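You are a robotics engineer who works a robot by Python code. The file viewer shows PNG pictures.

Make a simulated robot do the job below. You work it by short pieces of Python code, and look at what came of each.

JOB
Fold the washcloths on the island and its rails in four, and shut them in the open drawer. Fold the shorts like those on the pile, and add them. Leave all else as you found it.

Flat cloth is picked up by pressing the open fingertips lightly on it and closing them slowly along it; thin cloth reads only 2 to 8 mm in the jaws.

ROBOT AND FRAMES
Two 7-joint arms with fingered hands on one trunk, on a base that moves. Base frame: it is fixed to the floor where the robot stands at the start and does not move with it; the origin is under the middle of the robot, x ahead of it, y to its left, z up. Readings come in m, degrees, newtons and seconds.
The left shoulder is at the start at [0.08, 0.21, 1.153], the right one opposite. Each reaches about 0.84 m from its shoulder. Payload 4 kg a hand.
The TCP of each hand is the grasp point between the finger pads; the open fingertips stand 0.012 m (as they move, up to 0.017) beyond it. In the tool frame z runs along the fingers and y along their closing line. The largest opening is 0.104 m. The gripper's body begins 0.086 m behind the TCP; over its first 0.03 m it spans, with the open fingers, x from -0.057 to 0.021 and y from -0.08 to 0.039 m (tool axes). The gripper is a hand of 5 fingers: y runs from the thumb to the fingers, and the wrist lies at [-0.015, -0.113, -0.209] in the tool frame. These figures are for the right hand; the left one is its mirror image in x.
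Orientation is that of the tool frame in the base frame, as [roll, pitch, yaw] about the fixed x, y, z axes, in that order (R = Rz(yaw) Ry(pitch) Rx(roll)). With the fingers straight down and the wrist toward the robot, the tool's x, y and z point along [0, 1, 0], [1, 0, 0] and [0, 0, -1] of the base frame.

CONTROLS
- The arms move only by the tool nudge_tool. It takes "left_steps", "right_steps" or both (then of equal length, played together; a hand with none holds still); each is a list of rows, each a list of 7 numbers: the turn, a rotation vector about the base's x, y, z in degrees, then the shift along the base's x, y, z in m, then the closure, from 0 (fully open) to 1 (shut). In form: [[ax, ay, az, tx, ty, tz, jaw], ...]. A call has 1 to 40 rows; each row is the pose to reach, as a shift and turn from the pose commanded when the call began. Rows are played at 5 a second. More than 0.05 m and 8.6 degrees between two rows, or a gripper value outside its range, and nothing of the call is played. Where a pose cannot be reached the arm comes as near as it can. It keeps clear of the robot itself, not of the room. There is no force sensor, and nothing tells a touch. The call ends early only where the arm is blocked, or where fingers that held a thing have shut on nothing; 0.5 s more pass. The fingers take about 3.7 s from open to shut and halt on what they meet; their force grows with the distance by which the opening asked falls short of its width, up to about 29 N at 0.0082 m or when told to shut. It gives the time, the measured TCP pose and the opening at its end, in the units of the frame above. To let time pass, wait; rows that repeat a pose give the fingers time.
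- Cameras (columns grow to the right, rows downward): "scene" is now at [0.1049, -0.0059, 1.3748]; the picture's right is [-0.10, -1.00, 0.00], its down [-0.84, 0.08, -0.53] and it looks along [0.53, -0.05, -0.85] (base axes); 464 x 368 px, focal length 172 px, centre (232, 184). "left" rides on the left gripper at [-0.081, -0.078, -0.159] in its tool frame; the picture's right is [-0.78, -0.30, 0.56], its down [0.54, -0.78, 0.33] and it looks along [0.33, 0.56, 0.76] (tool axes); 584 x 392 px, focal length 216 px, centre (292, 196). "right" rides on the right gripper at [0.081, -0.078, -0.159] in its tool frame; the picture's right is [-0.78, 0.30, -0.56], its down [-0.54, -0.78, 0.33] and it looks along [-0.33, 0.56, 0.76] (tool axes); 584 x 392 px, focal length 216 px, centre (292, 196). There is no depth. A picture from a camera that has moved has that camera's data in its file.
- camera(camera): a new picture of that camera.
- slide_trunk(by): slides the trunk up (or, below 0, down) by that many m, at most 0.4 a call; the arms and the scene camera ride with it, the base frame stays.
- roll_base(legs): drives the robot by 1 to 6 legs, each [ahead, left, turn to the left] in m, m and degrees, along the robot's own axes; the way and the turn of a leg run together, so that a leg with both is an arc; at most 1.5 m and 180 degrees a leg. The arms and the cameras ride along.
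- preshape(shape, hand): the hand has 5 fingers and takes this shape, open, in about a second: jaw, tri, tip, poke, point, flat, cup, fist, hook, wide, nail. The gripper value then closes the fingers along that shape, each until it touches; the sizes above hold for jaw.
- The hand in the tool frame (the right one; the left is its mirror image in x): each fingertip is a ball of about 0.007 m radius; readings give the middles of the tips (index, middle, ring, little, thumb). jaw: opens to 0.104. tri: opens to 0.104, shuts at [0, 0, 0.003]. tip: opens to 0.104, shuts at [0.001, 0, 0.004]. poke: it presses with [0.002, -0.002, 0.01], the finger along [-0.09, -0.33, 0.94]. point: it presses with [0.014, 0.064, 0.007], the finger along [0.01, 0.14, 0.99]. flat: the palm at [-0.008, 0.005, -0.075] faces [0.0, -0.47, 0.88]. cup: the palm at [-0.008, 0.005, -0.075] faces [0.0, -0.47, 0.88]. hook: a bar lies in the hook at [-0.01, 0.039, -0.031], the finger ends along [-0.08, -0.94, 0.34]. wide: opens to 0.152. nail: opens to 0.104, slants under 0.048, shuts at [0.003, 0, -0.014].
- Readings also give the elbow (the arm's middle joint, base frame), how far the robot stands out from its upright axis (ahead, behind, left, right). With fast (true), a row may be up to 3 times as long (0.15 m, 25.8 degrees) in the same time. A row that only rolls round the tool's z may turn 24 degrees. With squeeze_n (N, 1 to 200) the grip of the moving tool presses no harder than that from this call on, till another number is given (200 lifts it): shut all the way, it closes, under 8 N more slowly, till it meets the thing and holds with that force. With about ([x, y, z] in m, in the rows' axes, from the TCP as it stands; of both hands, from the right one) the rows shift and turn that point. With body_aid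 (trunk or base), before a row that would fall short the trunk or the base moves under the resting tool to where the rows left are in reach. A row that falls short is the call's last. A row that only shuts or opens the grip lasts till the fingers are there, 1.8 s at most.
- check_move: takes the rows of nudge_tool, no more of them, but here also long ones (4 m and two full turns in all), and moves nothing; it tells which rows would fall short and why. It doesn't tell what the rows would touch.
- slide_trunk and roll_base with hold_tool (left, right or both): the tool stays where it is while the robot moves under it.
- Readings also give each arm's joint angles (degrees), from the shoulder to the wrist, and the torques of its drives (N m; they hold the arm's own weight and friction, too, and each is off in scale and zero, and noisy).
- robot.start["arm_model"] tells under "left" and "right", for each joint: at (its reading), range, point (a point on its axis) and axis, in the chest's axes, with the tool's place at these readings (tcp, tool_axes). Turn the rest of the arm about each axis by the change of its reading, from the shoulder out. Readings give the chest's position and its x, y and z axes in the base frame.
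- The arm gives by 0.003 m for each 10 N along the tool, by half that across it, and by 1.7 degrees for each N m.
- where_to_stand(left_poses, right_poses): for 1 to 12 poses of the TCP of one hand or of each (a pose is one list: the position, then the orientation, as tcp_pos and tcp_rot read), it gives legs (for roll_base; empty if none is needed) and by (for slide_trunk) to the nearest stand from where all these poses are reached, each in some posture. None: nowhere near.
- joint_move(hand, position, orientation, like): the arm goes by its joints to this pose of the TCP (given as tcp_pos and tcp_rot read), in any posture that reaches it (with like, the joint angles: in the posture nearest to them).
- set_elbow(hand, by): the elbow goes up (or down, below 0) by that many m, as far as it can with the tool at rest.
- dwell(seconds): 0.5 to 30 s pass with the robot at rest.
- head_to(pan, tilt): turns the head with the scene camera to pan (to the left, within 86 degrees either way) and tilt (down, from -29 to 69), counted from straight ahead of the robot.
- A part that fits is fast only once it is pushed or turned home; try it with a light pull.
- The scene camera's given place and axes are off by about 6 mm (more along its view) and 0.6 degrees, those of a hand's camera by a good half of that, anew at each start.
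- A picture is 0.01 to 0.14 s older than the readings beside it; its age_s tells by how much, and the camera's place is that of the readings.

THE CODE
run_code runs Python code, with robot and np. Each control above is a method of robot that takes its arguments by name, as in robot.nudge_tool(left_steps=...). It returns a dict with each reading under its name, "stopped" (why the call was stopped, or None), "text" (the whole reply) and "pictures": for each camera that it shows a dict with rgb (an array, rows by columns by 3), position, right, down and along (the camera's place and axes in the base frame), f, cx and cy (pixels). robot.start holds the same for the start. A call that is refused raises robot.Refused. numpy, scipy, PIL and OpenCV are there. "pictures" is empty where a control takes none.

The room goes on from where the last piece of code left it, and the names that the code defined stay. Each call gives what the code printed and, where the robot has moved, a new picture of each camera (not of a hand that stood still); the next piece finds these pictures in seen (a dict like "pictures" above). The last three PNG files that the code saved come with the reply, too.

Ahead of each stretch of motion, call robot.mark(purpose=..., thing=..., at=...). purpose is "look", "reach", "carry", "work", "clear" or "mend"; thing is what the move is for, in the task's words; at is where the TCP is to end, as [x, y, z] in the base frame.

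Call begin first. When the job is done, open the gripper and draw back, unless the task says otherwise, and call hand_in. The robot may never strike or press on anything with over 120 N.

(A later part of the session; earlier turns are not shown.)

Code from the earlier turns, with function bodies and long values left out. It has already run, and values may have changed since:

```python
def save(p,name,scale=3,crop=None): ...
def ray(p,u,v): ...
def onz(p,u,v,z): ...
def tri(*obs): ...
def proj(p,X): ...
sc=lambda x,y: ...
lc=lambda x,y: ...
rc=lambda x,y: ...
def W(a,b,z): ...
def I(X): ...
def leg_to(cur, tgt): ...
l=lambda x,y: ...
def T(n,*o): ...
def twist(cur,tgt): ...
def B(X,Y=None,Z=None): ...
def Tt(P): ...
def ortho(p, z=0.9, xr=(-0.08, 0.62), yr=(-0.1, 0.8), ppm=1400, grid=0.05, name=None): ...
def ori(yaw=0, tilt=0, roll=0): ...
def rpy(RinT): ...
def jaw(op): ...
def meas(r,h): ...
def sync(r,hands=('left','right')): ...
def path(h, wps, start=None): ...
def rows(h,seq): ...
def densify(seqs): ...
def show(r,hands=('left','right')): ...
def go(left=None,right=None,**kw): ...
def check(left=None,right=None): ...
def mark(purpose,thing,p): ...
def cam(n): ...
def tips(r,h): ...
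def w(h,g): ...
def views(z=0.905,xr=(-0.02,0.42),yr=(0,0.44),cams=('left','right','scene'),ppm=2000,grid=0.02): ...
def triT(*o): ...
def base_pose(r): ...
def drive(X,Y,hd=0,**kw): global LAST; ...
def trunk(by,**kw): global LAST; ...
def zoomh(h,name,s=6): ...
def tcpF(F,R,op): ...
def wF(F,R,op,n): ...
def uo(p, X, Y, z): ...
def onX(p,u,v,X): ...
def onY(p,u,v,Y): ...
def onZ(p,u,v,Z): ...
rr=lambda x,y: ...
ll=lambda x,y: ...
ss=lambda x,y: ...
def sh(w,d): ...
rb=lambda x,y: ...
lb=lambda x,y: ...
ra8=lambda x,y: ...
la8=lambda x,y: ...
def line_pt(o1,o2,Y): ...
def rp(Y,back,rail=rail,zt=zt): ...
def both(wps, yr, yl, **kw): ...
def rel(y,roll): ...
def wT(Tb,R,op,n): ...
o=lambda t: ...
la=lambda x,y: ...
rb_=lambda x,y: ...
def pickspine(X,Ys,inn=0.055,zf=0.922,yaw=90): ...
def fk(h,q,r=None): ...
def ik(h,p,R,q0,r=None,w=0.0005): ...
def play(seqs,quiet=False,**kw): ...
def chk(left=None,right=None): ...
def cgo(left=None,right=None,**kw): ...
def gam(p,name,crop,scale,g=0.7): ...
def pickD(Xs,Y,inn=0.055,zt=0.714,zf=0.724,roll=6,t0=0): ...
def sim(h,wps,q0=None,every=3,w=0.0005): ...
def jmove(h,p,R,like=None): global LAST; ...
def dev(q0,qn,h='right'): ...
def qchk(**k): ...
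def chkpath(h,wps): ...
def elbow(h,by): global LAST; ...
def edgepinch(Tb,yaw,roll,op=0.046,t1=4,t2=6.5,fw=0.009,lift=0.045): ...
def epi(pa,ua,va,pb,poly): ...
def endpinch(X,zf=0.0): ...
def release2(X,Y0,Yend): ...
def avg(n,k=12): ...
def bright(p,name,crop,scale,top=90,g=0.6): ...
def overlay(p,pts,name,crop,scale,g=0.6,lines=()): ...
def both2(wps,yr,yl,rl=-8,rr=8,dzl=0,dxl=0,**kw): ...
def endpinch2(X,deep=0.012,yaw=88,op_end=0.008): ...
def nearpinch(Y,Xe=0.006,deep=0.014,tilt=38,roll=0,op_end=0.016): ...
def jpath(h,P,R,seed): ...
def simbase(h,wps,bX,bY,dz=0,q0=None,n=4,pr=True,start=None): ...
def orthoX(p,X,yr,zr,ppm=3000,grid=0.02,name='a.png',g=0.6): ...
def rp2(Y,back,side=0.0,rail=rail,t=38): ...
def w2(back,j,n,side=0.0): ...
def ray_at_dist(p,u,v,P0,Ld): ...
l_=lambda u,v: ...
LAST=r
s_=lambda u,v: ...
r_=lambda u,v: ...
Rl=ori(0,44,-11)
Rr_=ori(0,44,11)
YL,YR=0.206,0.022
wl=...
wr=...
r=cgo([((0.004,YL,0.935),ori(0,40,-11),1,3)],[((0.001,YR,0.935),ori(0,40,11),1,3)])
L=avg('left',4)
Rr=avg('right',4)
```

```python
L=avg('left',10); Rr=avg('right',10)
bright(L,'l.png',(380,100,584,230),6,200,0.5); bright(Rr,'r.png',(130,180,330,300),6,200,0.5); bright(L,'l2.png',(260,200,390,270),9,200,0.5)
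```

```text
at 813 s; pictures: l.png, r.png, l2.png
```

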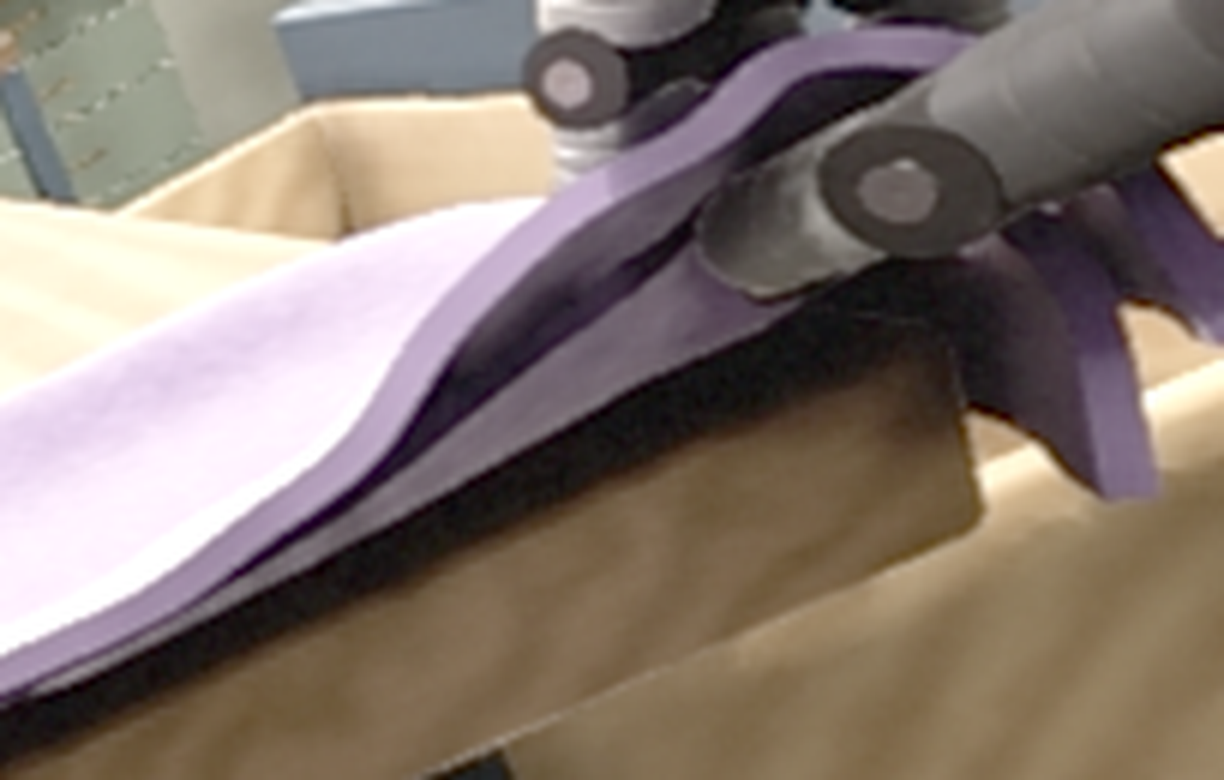

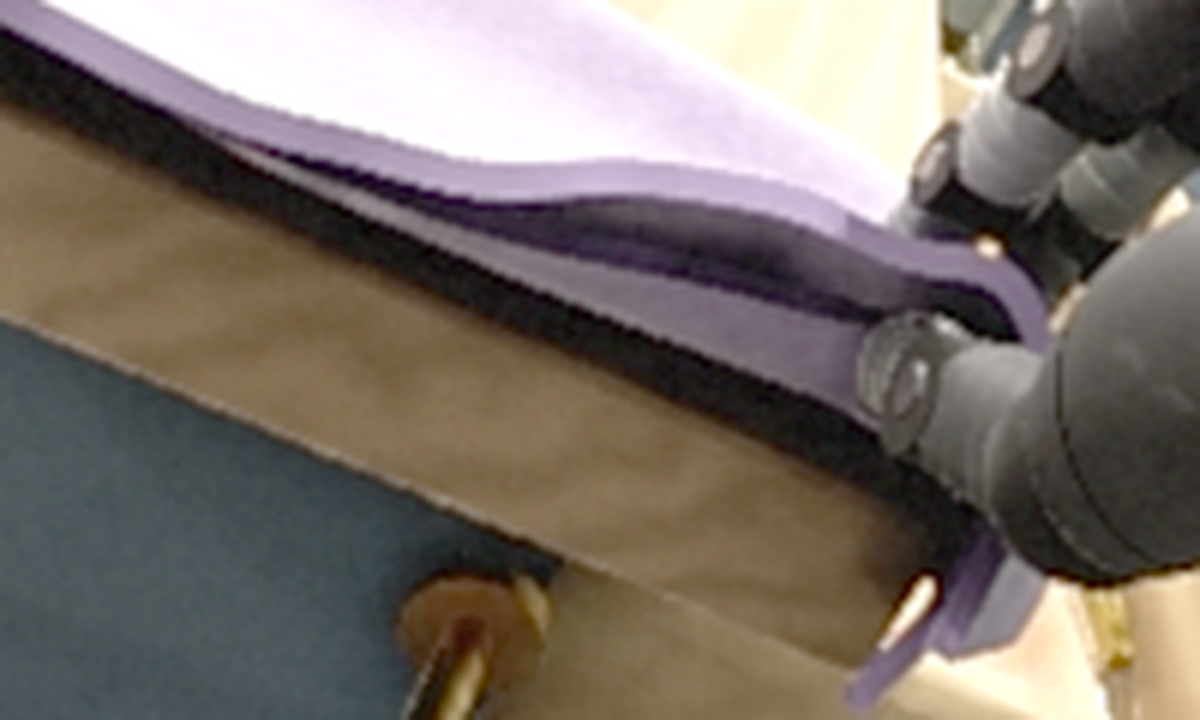

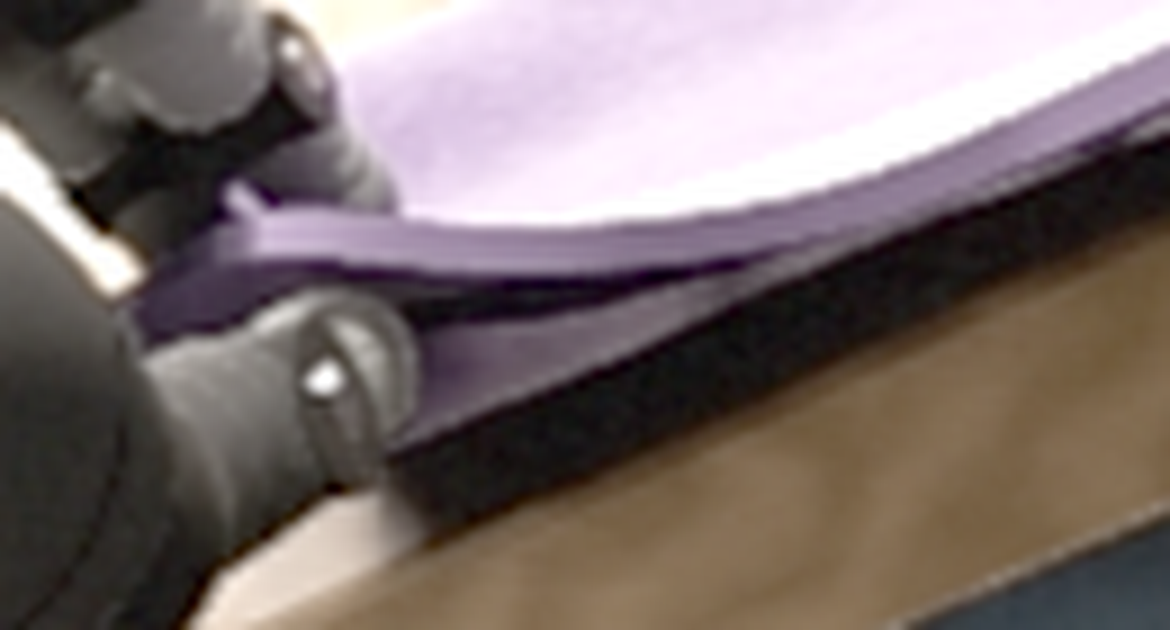

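```python
Rl=ori(0,42,-11); Rr_=ori(0,42,11); YL2,YR2=YL+0.011,YR+0.011
def rel(Y,R,s): return [((-0.002,Y,0.928),R,1,3),((-0.009,Y,0.912),R,1,3),wT((-0.016,Y,0.893),R,0.028,4),wT((-0.02,Y,0.878),R,0.056,4),wT((-0.058,Y,0.882),R,0.056,3),((-0.055,Y+s*0.02,0.95),ori(0,38,-s*9),jaw(0.056),3)]
wl=rel(YL2,Rl,1); wr=rel(YR2,Rr_,-1)
mark('clear','purple washcloth, halved',wr[-1][0])
r=cgo(wl,wr); show(r)
views(0.905,(-0.08,0.18),(-0.07,0.29),ppm=2800)
```

```text
left T [-0.056   0.2373  0.9499] err mm [-1.   0.3 -0.1] rot err [-0.1  0.1  0.2] open 0.0545 q [ 81. -50. -51. 135.  32. -58. -65.] elbow [-0.46  0.06  0.99]
right T [-0.0549  0.0144  0.9505] err mm [0.1 1.4 0.5] rot err [0.  0.  0.3] open 0.054 q [  67.   34. -122.  130.  -36.  -69.   71.] elbow [-0.36 -0.3   0.93]
left T [-0.056   0.2373  0.9499] err mm [-1.   0.3 -0.1] rot err [-0.1  0.1  0.2] open 0.0545 q [ 81. -50. -51. 135.  32. -58. -65.] elbow [-0.46  0.06  0.99]
right T [-0.0549  0.0144  0.9505] err mm [0.1 1.4 0.5] rot err [0.  0.  0.3] open 0.054 q [  67.   34. -122.  130.  -36.  -69.   71.] elbow [-0.36 -0.3   0.93]
at 818 s; pictures: scene, right, left, a.png, b.png, c.png
```

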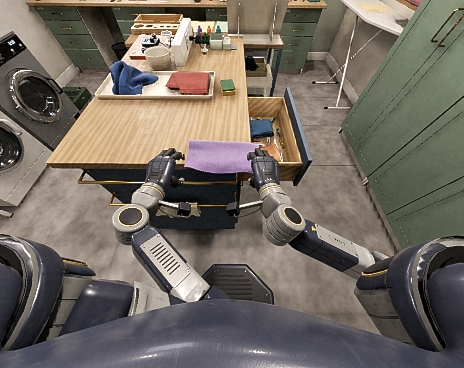

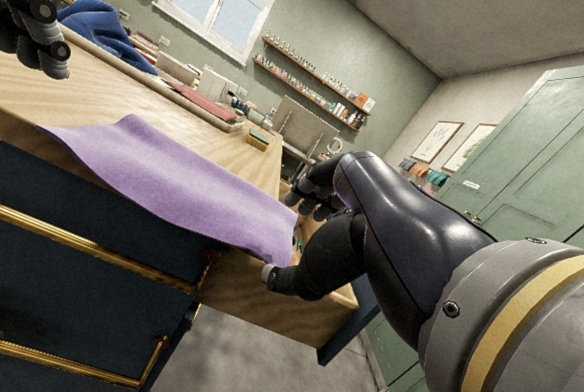

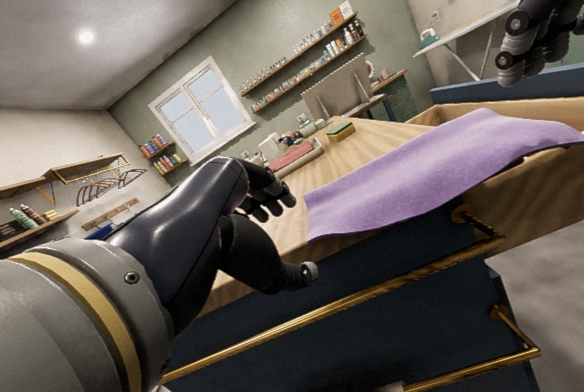

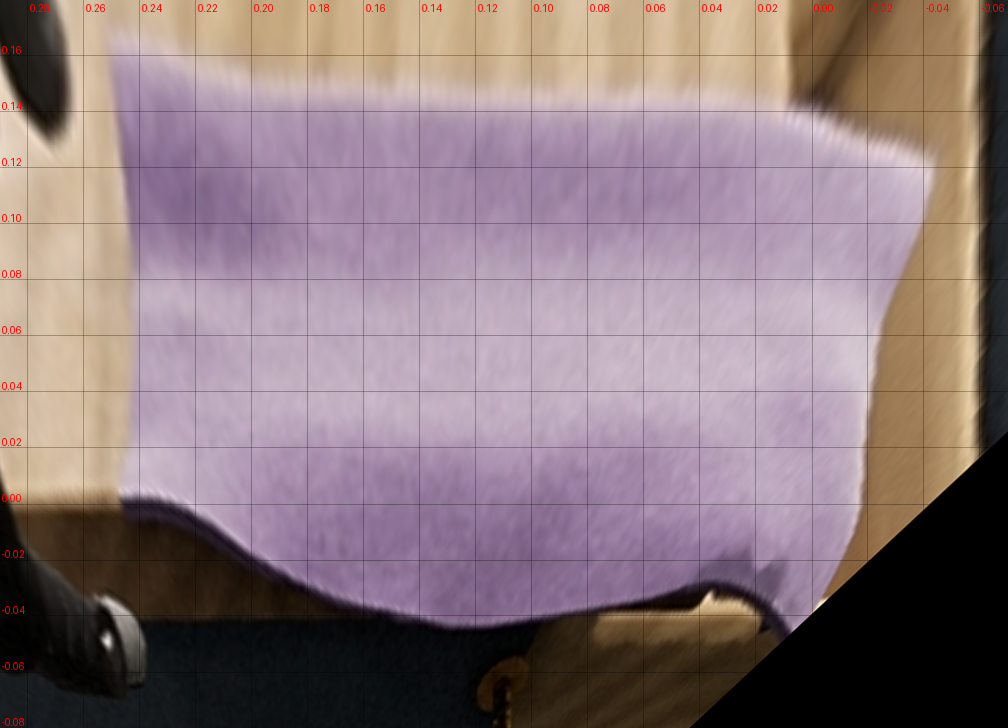

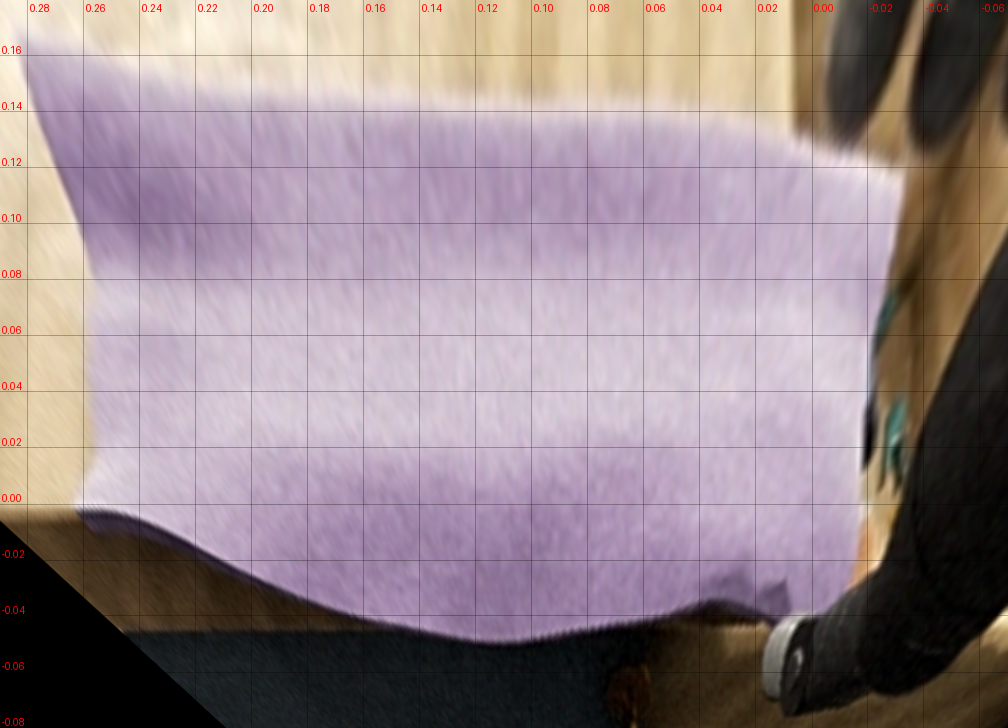

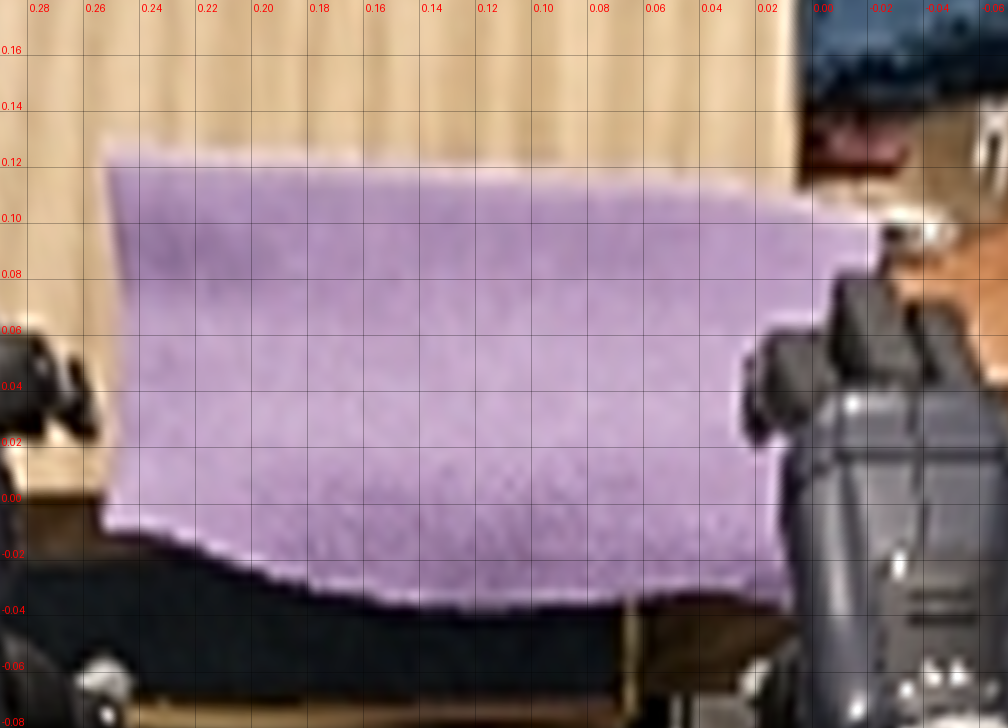

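```python
ps=avg('scene',8); save(ps,'a.png',2)
pl=avg('left',6); save(pl,'b.png',2)
pr=avg('right',6); save(pr,'c.png',2)
```

```text
at 818 s; pictures: a.png, b.png, c.png
```

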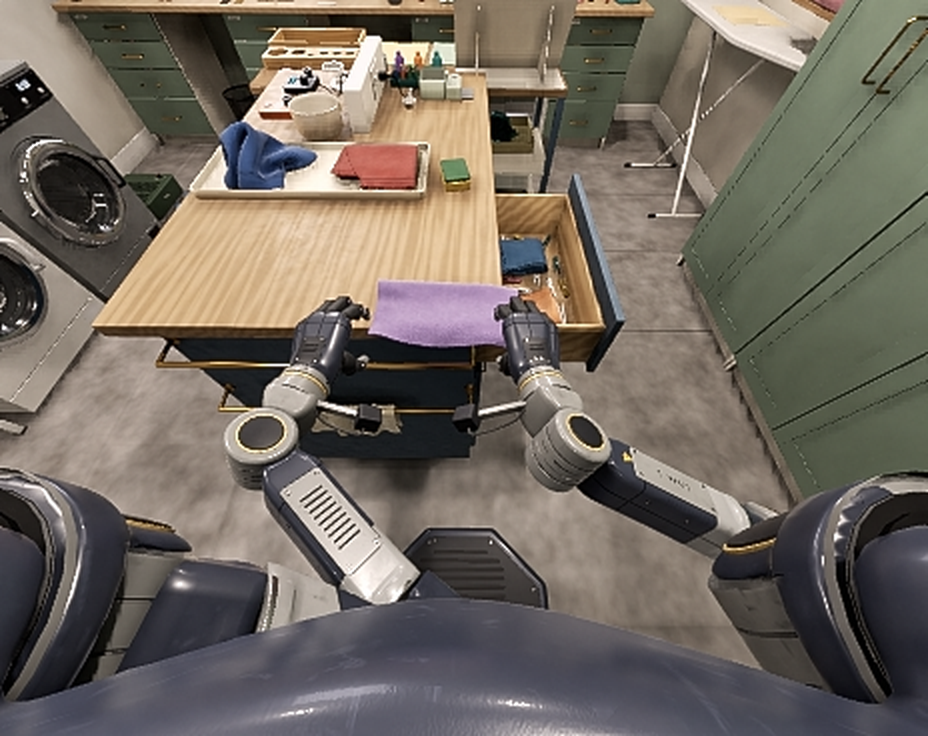

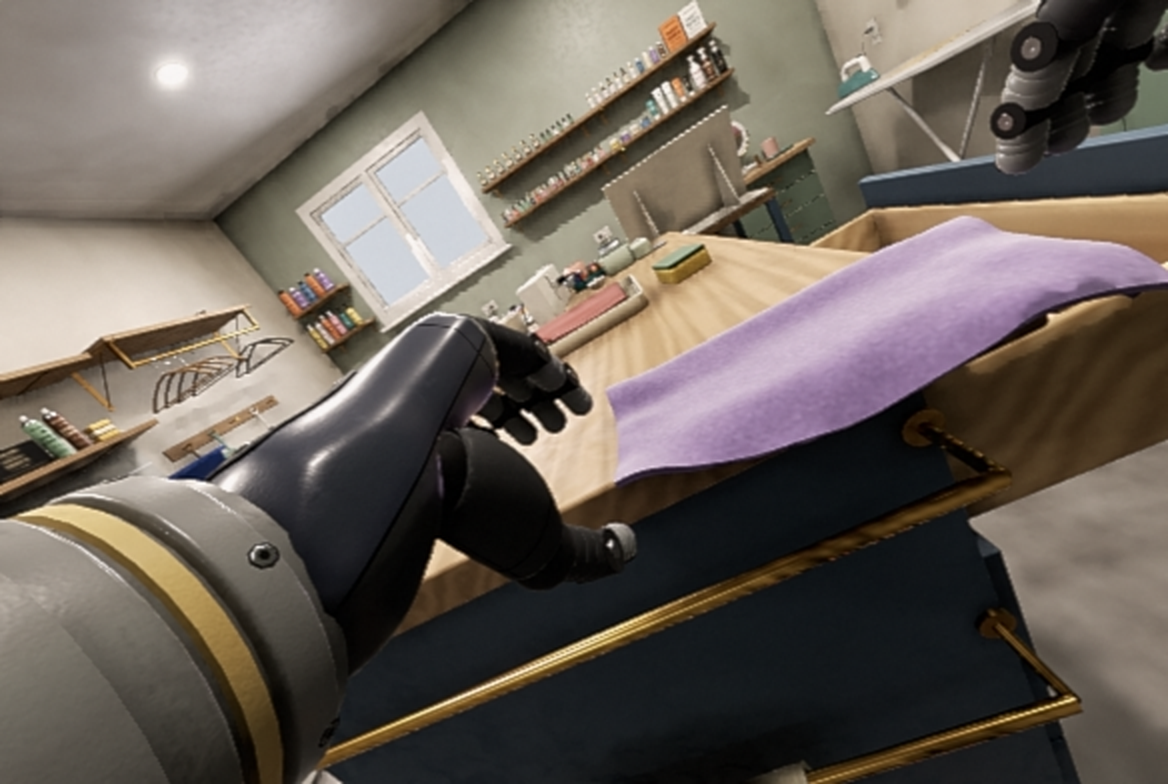

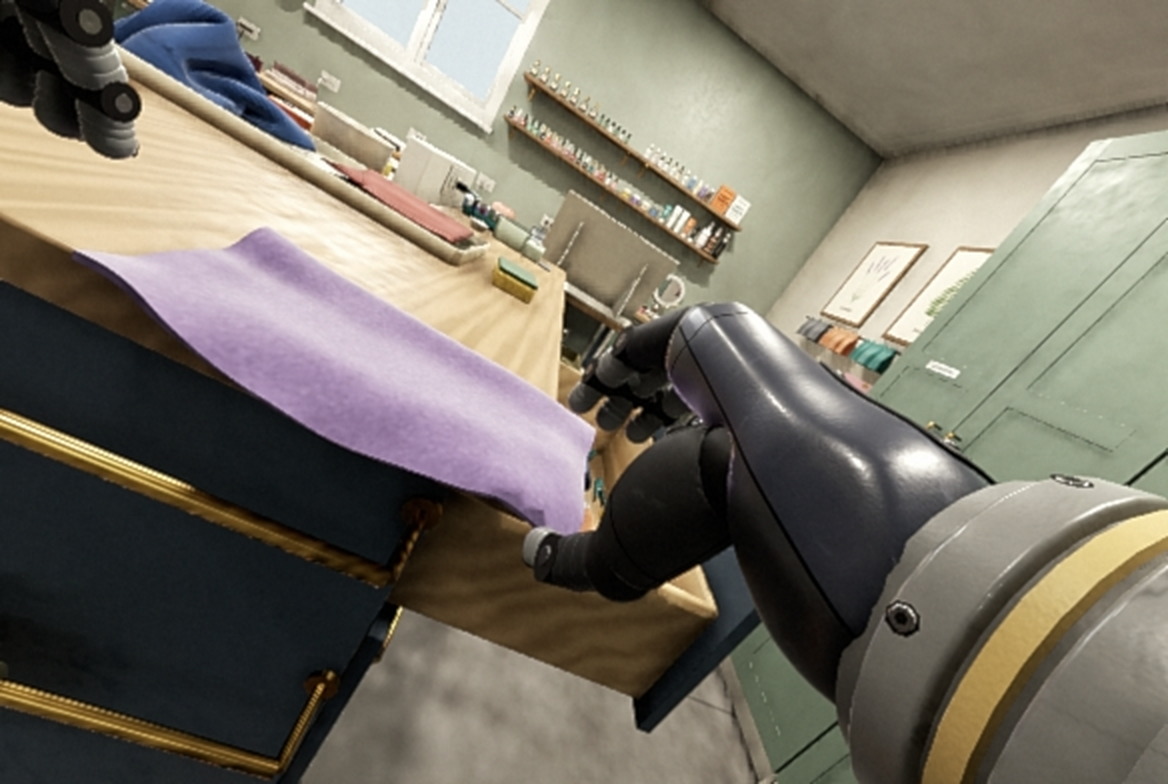

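```python
q1=jpath('left',(-0.02,0.40,1.03),ori(0,20,-10),[90,70,-80,121,65,-53,27])
print(base_pose(LAST))
q=sim('right',[((-0.04,-0.03,0.975),ori(35,37,5),jaw(0.058),5),((0.04,-0.07,0.95),ori(88,35,0),jaw(0.058),8)])
app,cl=endpinch2(0.045,yaw=87)
q=sim('right',[((-0.04,-0.03,0.975),ori(35,37,5),jaw(0.058),5),((0.04,-0.07,0.95),ori(88,35,0),jaw(0.058),8)]+app,every=9)
```

```text
q1 [ 94.  72. -77. 119.  67. -53.  24.] 0.0 elb [-0.45  0.57  1.08]
    [-0.029  0.274  0.983] min tip z 0.953
    [-0.012  0.298  1.011] min tip z 0.979
    [-0.004  0.315  1.027] min tip z 0.997
    [-0.004  0.334  1.032] min tip z 1.005
    [-0.01   0.361  1.03 ] min tip z 1.008
[-0.4905  0.0812  0.    ]
[-0.05 -0.01  0.97] [  76.   61. -116.  131.  -11.  -39.   73.] 0.0 elb [-0.36 -0.4   1.04] wr [-0.24 -0.12  1.06]
[-0.03 -0.04  0.97] [  77.   83. -112.  119.   -0.   -1.   76.] 0.0 elb [-0.36 -0.43  1.15] wr [-0.17 -0.2   1.07]
[ 0.   -0.06  0.96] [  67.   88. -112.   95.   -1.   32.   77.] 0.0 elb [-0.31 -0.41  1.17] wr [-0.08 -0.26  1.06]
[ 0.04 -0.07  0.95] [  52.   87. -112.   68.   -4.   62.   75.] 0.0 elb [-0.24 -0.38  1.17] wr [ 0.02 -0.28  1.06]
[ 0.04 -0.07  0.95] [  47.   86. -112.   61.   -5.   70.   74.] 0.0 elb [-0.22 -0.36  1.16] wr [ 0.05 -0.28  1.06]
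[ 0.   -0.06  0.97] [  67.   89. -112.   96.   -1.   32.   78.] 0.0 elb [-0.31 -0.42  1.18] wr [-0.08 -0.26  1.07]
[ 0.05 -0.01  0.91] [  41.   79. -111.   59.   -4.   63.   70.] 0.0 elb [-0.2  -0.34  1.12] wr [ 0.05 -0.23  1.  ]
[0.05 0.02 0.9 ] [  39.   78. -111.   60.   -4.   60.   71.] 0.0 elb [-0.19 -0.33  1.12] wr [ 0.05 -0.2   1.  ]
at 818 s; pictures: none, as the robot has not moved
```

```python
mark('clear','purple washcloth',(-0.02,0.40,1.03))
jmove('left',(-0.02,0.40,1.03),ori(0,20,-10),like=q1)
mark('reach','purple washcloth',(0.042,-0.072,0.952))
r=cgo(right=[((-0.035,-0.03,0.972),ori(35,37,5),jaw(0.058),6),((0.042,-0.072,0.952),ori(87,35,0),jaw(0.058),9)])
show(r)
views(0.905,(-0.06,0.2),(-0.08,0.3),ppm=2500)
```

```text
Traceback (most recent call last):
  File "code255", line 2, in <module>
    jmove('left',(-0.02,0.40,1.03),ori(0,20,-10),like=q1)
    ~~~~~^^^^^^^^^^^^^^^^^^^^^^^^^^^^^^^^^^^^^^^^^^^^^^^^
  File "code107", line 4, in jmove
    r=robot.joint_move(hand=h,position=[float(x) for x in B(*p)],orientation=[float(x) for x in rpy(R)],**kw); LAST=r; sync(r,(h,)); print(r['stopped']); show(r,(h,)); return r
Refused: it found no way there; nothing moved
at 818 s; pictures: scene
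```

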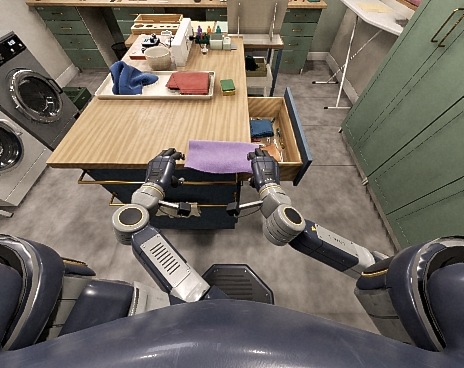

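```python
print(LAST['left_joint angles'],Tt(LAST['left_elbow']))
wl=[((-0.04,0.30,1.0),ori(0,32,-9),jaw(0.06),6),((-0.02,0.41,1.03),ori(0,22,-10),jaw(0.066),9)]
q=sim('left',wl)
print(chkpath('left',wl))
```

```text
[81.1, -49.6, -50.7, 134.8, 32.1, -58.5, -65.2] [-0.4633  0.0578  0.991 ]
[-0.05  0.26  0.97] [ 94. -44. -64. 136.  22. -70. -55.] 0.0 elb [-0.41  0.07  0.97] wr [-0.26  0.31  1.07]
[-0.04  0.3   1.  ] [ 89.   8. -72. 136.  27. -70.  -3.] 0.0 elb [-0.43  0.33  0.88] wr [-0.24  0.35  1.11]
[-0.03  0.34  1.01] [ 83.  27. -61. 131.  41. -72.   6.] 0.0 elb [-0.42  0.42  0.9 ] wr [-0.23  0.39  1.14]
[-0.02  0.39  1.03] [ 82.  37. -54. 123.  52. -75.   5.] 0.0 elb [-0.41  0.46  0.93] wr [-0.21  0.44  1.16]
[-0.02  0.41  1.03] [ 81.  43. -51. 118.  57. -77.   6.] 0.0 elb [-0.4   0.48  0.95] wr [-0.2   0.46  1.18]
(True, 'every row is in reach\nleft fingertips at the last pose, as now bent (base frame): [[1.081, 0.436, 1.04], [1.097, 0.439, 1.037], [1.114, 0.44')
at 818 s; pictures: scene
```

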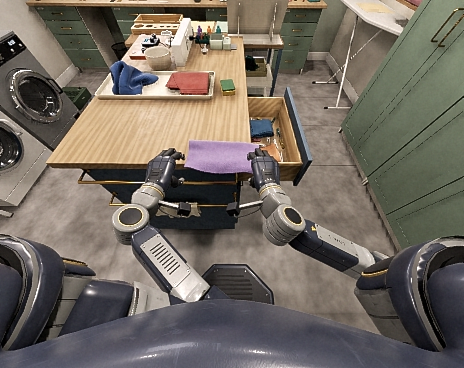

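```python
mark('reach','purple washcloth',(0.042,-0.072,0.952))
r=cgo(left=wl,right=[((-0.04,-0.03,0.972),ori(30,37,5),jaw(0.058),6),((0.042,-0.072,0.952),ori(87,35,0),jaw(0.058),9)])
show(r)
views(0.905,(-0.06,0.2),(-0.08,0.3),ppm=2500)
```

```text
left T [-0.0208  0.4109  1.0297] err mm [-0.8  0.9 -0.3] rot err [-0.  -0.1  0.2] open 0.0658 q [ 85.  46. -55. 119.  59. -74.   8.] elbow [-0.41  0.5   0.96]
right T [ 0.0418 -0.0709  0.9527] err mm [-0.2  1.1  0.7] rot err [ 0.   0.  -0.1] open 0.0568 q [  48.   88. -114.   62.   -2.   69.   73.] elbow [-0.22 -0.36  1.17]
left T [-0.0208  0.4109  1.0297] err mm [-0.8  0.9 -0.3] rot err [-0.  -0.1  0.2] open 0.0658 q [ 85.  46. -55. 119.  59. -74.   8.] elbow [-0.41  0.5   0.96]
right T [ 0.0418 -0.0709  0.9527] err mm [-0.2  1.1  0.7] rot err [ 0.   0.  -0.1] open 0.0568 q [  48.   88. -114.   62.   -2.   69.   73.] elbow [-0.22 -0.36  1.17]
at 822 s; pictures: scene, right, left, a.png, b.png, c.png
```

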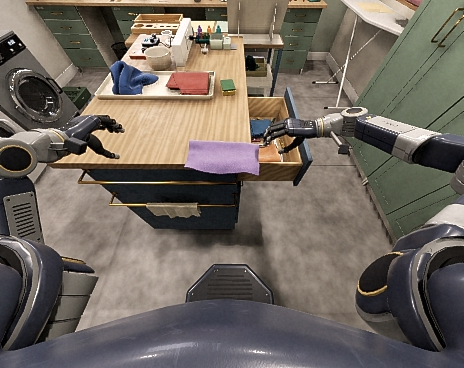

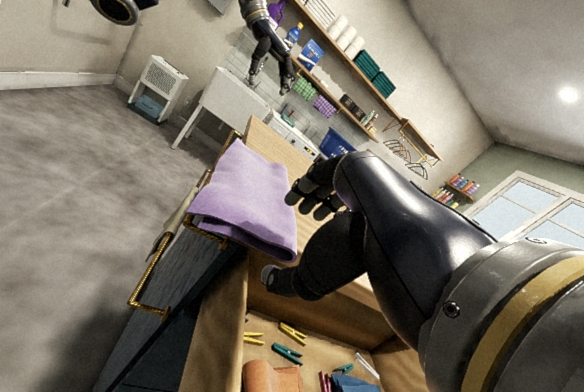

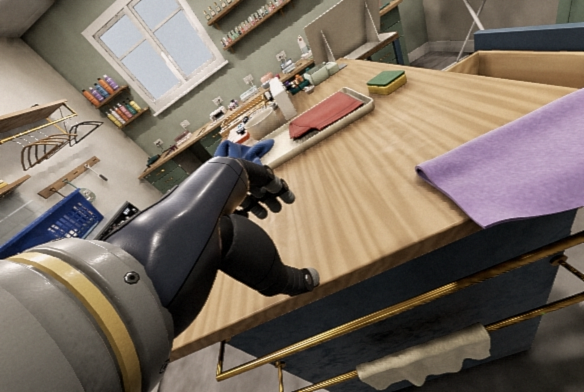

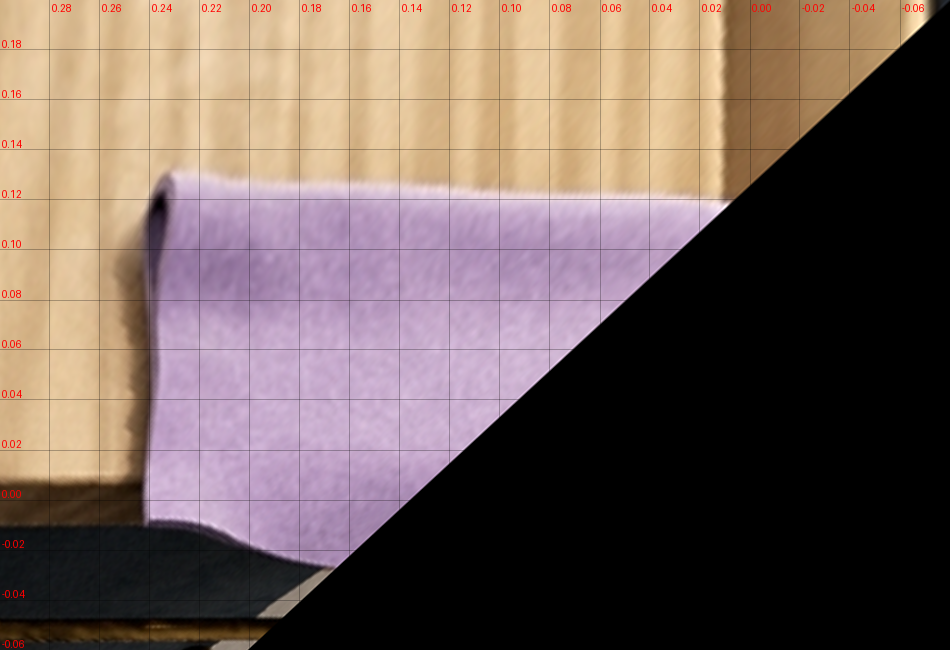

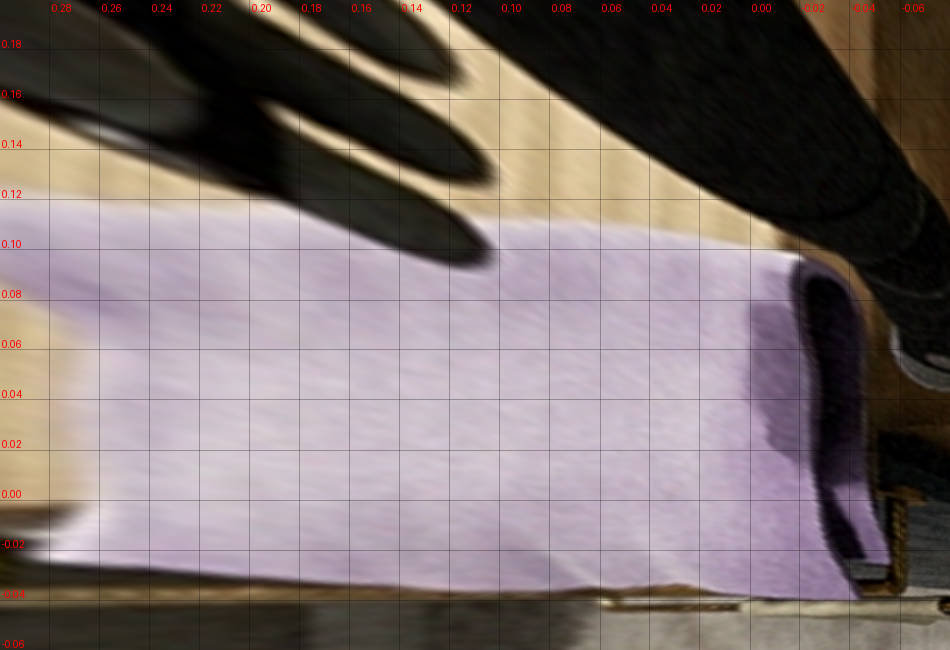

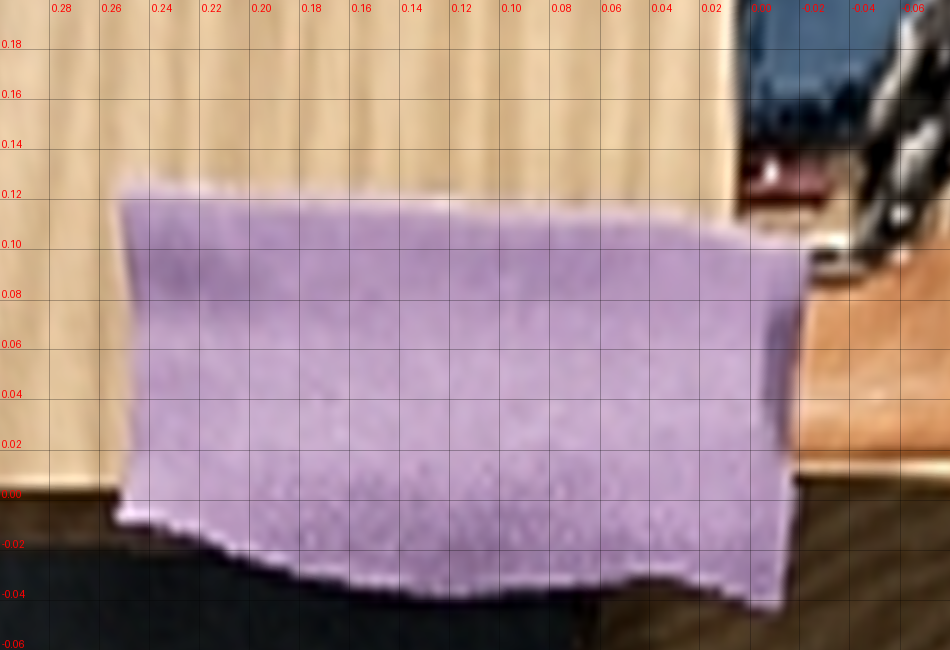

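```python
pr=avg('right',8); ps=avg('scene',8)
gam(pr,'a.png',(180,180,320,300),8,0.6)
gam(ps,'b.png',(175,125,285,185),10,0.8)
print(Tt(pr['position']),Tt(ps['position']))
```

```text
[-0.0483 -0.2214  1.0369] [-0.3863  0.0798  1.3978]
at 822 s; pictures: a.png, b.png
```

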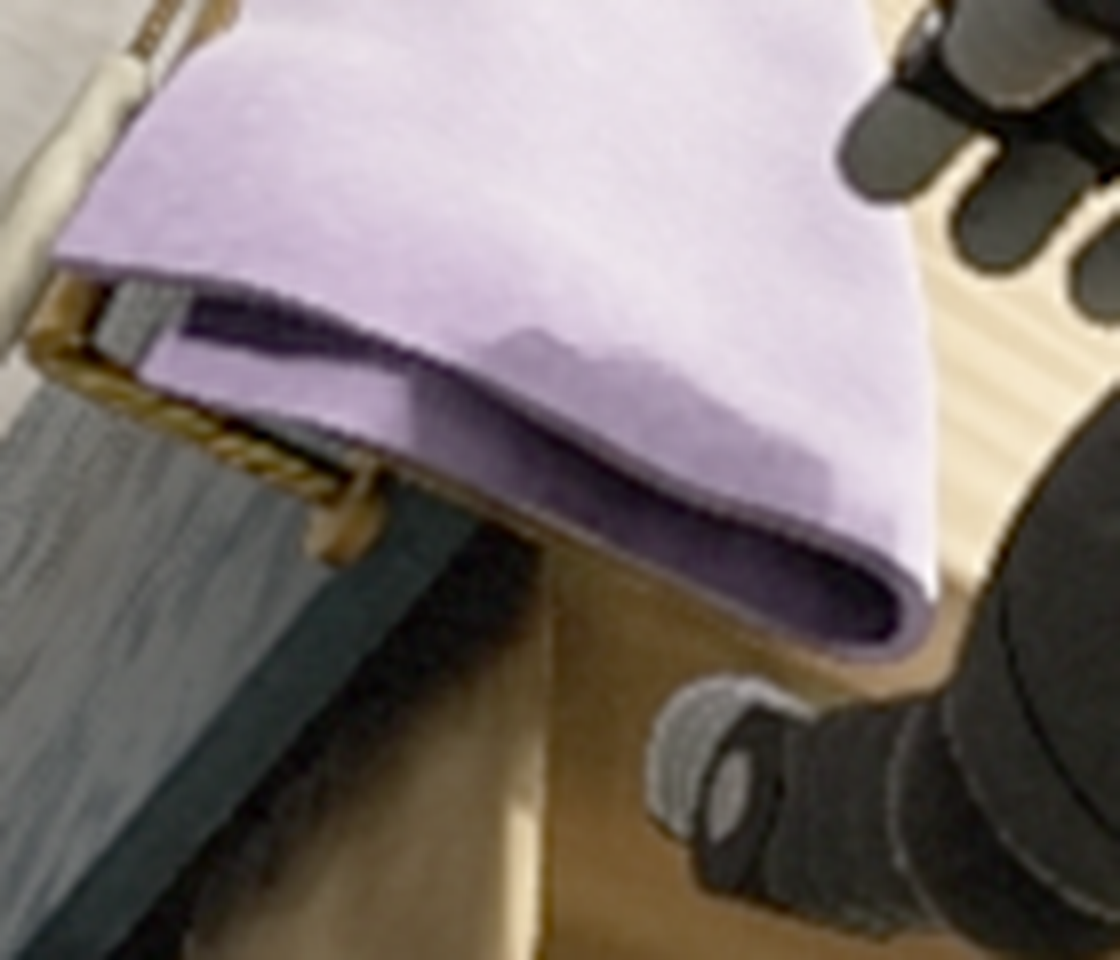

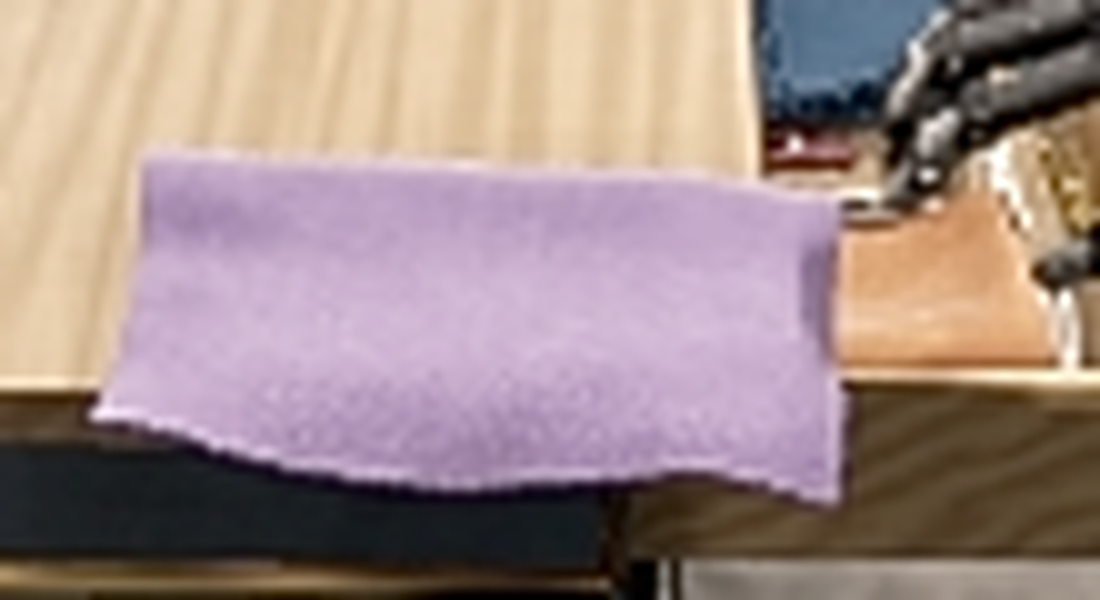

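```python
for nm,(u,v) in {'bot mid':(600,545),'top mid':(600,455),'bot corner':(138,382),'top corner':(55,262),'loop':(900,650),'bot2':(400,465)}.items():
    print(nm,[onY(pr,180+u/8,180+v/8,Y).round(3) for Y in (-0.01,-0.018,-0.025)])
print(triT((pr,180+55/8,180+262/8),(ps,175+838/10,125+503/10)))
print(triT((pr,180+915/8,180+590/8),(ps,175+838/10,125+205/10)))
app,cl=endpinch2(0.045,yaw=87)
for w in app+cl: print(None if w[0] is None else np.round(w[0],4),round(w[2],2),w[3])
```

```text
bot mid [array([ 0.053, -0.01 ,  0.878]), array([ 0.049, -0.018,  0.884]), array([ 0.046, -0.025,  0.889])]
top mid [array([ 0.043, -0.01 ,  0.893]), array([ 0.039, -0.018,  0.898]), array([ 0.036, -0.025,  0.903])]
bot corner [array([-0.019, -0.01 ,  0.867]), array([-0.02 , -0.018,  0.874]), array([-0.021, -0.025,  0.879])]
top corner [array([-0.037, -0.01 ,  0.879]), array([-0.038, -0.018,  0.885]), array([-0.038, -0.025,  0.891])]
loop [array([ 0.107, -0.01 ,  0.886]), array([ 0.102, -0.018,  0.892]), array([ 0.096, -0.025,  0.897])]
bot2 [array([ 0.019, -0.01 ,  0.875]), array([ 0.017, -0.018,  0.881]), array([ 0.014, -0.025,  0.886])]
(array([-0.035, -0.016,  0.887]), [0.0034, 0.0034])
(array([ 0.094, -0.022,  0.907]), [0.0016, 0.0016])
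[ 0.0464 -0.0185  0.9105] 0.44 4
[ 0.0463 -0.0023  0.9039] 0.46 2
[0.0463 0.0161 0.9047] 0.5 3
[0.0461 0.0147 0.9166] 0.6 3
[0.0459 0.0148 0.9268] 0.65 2
[0.0458 0.0217 0.9253] 0.73 2
[0.0454 0.0138 0.9201] 0.92 4
[0.0454 0.0138 0.9206] 1 2
None 1 1
[0.045 0.021 0.955] 1 4
at 822 s; pictures: none, as the robot has not moved
```

```python
X=0.04; yaw=85.5; R9=ori(yaw,38,0)
app=[wT((X-0.003,-0.052,0.882),R9,0.070,4),wT((X-0.002,-0.036,0.872),R9,0.072,2),wT((X,-0.008,0.873),R9,0.070,3)]
for w in app:
    print(w[0].round(3),(w[0]+R9.apply([0.006,(1-w[2])*0.052+0.007,0.003])).round(3),(w[0]+R9.apply([-0.028,(1-w[2])*0.052+0.008,0.0])).round(3))
mark('reach','purple washcloth',app[-1][0])
r=cgo(right=app); show(r,('right',)); print(tips(r,'right').round(4))
pr=avg('right',4); gam(pr,'a.png',(180,160,380,330),5,0.6)
```

```text
[ 0.039 -0.021  0.91 ] [0.036 0.014 0.934] [0.07  0.011 0.937]
[ 0.041 -0.004  0.901] [0.037 0.032 0.925] [0.071 0.028 0.928]
[0.042 0.023 0.901] [0.039 0.058 0.925] [0.073 0.055 0.928]
right T [0.0428 0.0241 0.9012] err mm [ 0.4  0.9 -0. ] rot err [-0.2  0.2  0.2] open 0.0693 q [  40.   79. -113.   64.   -2.   56.   70.] elbow [-0.2  -0.33  1.12]
right T [0.0428 0.0241 0.9012] err mm [ 0.4  0.9 -0. ] rot err [-0.2  0.2  0.2] open 0.0693 q [  40.   79. -113.   64.   -2.   56.   70.] elbow [-0.2  -0.33  1.12]
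[[ 0.0397  0.0599  0.923 ]
 [ 0.0557  0.0585  0.9237]
 [ 0.0736  0.0549  0.9269]
 [ 0.0856  0.0461  0.9357]
 [ 0.0397 -0.0089  0.8725]]
at 824 s; pictures: scene, right, a.png
```

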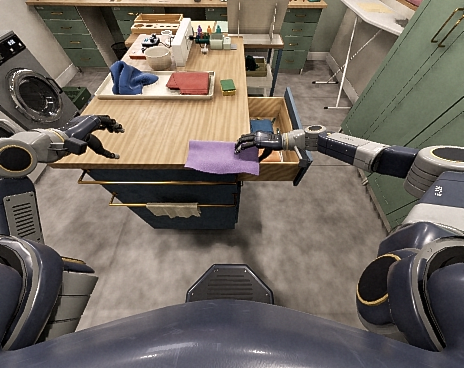

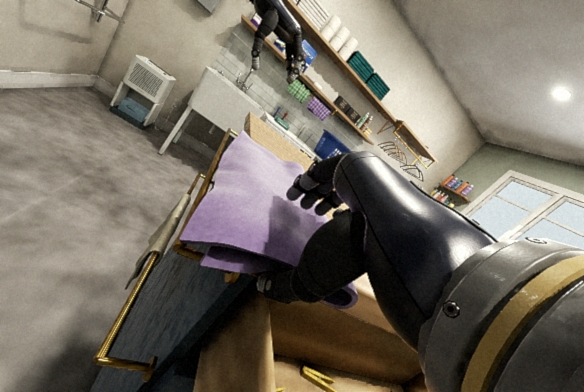

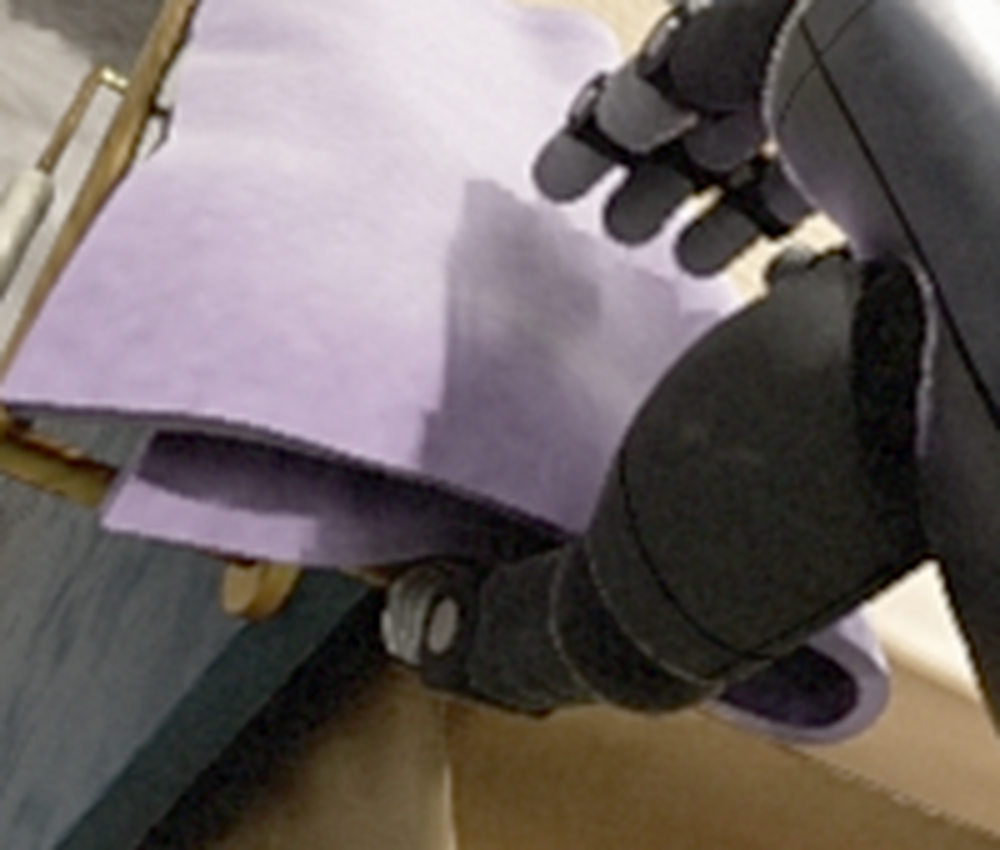

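```python
lift=[wT((X,-0.0055,0.884),R9,0.058,2),wT((X,-0.0055,0.897),R9,0.044,3),wT((X,-0.003,0.909),R9,0.036,2),wT((X+0.001,0.007,0.910),R9,0.030,2)]
r=cgo(right=lift); print(tips(r,'right').round(4))
pr=avg('right',4); gam(pr,'a.png',(180,160,380,330),5,0.6)
```

```text
right T [0.0427 0.0174 0.9281] err mm [ 0.5 -5.   2.2] rot err [-0.7  0.2  0. ] open 0.0382 q [  41.   82. -112.   67.   -2.   55.   73.] elbow [-0.2  -0.34  1.14]
[[ 0.0379  0.0384  0.9385]
 [ 0.0565  0.0399  0.9406]
 [ 0.071   0.0329  0.9418]
 [ 0.086   0.0261  0.9527]
 [ 0.0401 -0.0051  0.9082]]
at 827 s; pictures: scene, right, a.png
```

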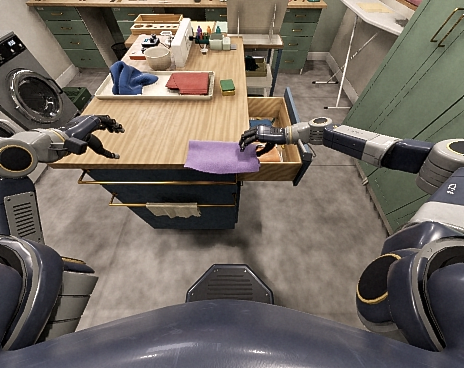

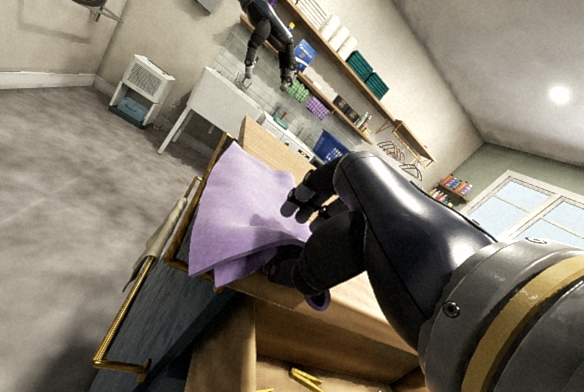

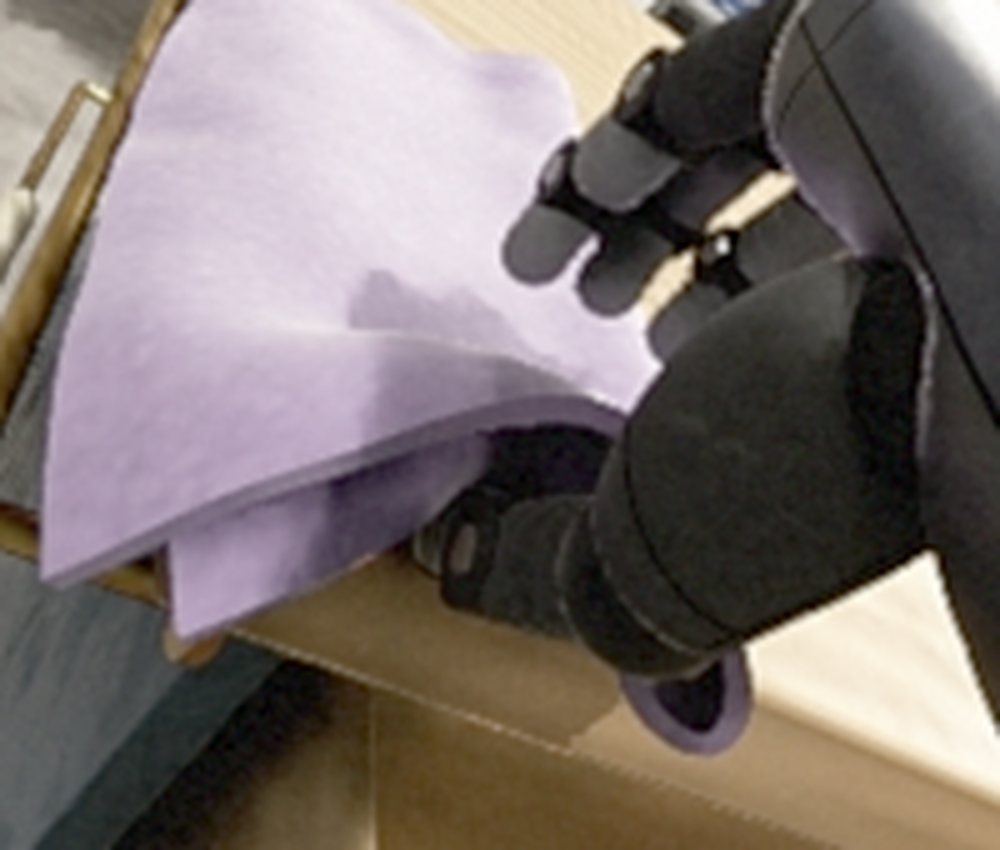

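```python
pr=avg('right',16); bright(pr,'a.png',(225,225,335,315),10,top=130,g=0.6)
r_=robot.camera(camera='right'); print(r_.keys()); 
print(Tt(pr['position']),Tt(LAST['pictures']['right']['position']) if LAST.get('pictures') else None)
pp,RR=meas(LAST,'right'); print(pp+RR.apply([0.081,-0.078,-0.159]))
ps=avg('scene',8); gam(ps,'b.png',(215,120,295,185),12,0.8)
```

```text
dict_keys(['stopped', 'text', 'taken', 'pictures'])
[-0.0515 -0.134   1.0065] None
[-0.0503 -0.1342  1.0075]
at 827 s; pictures: a.png, b.png
```

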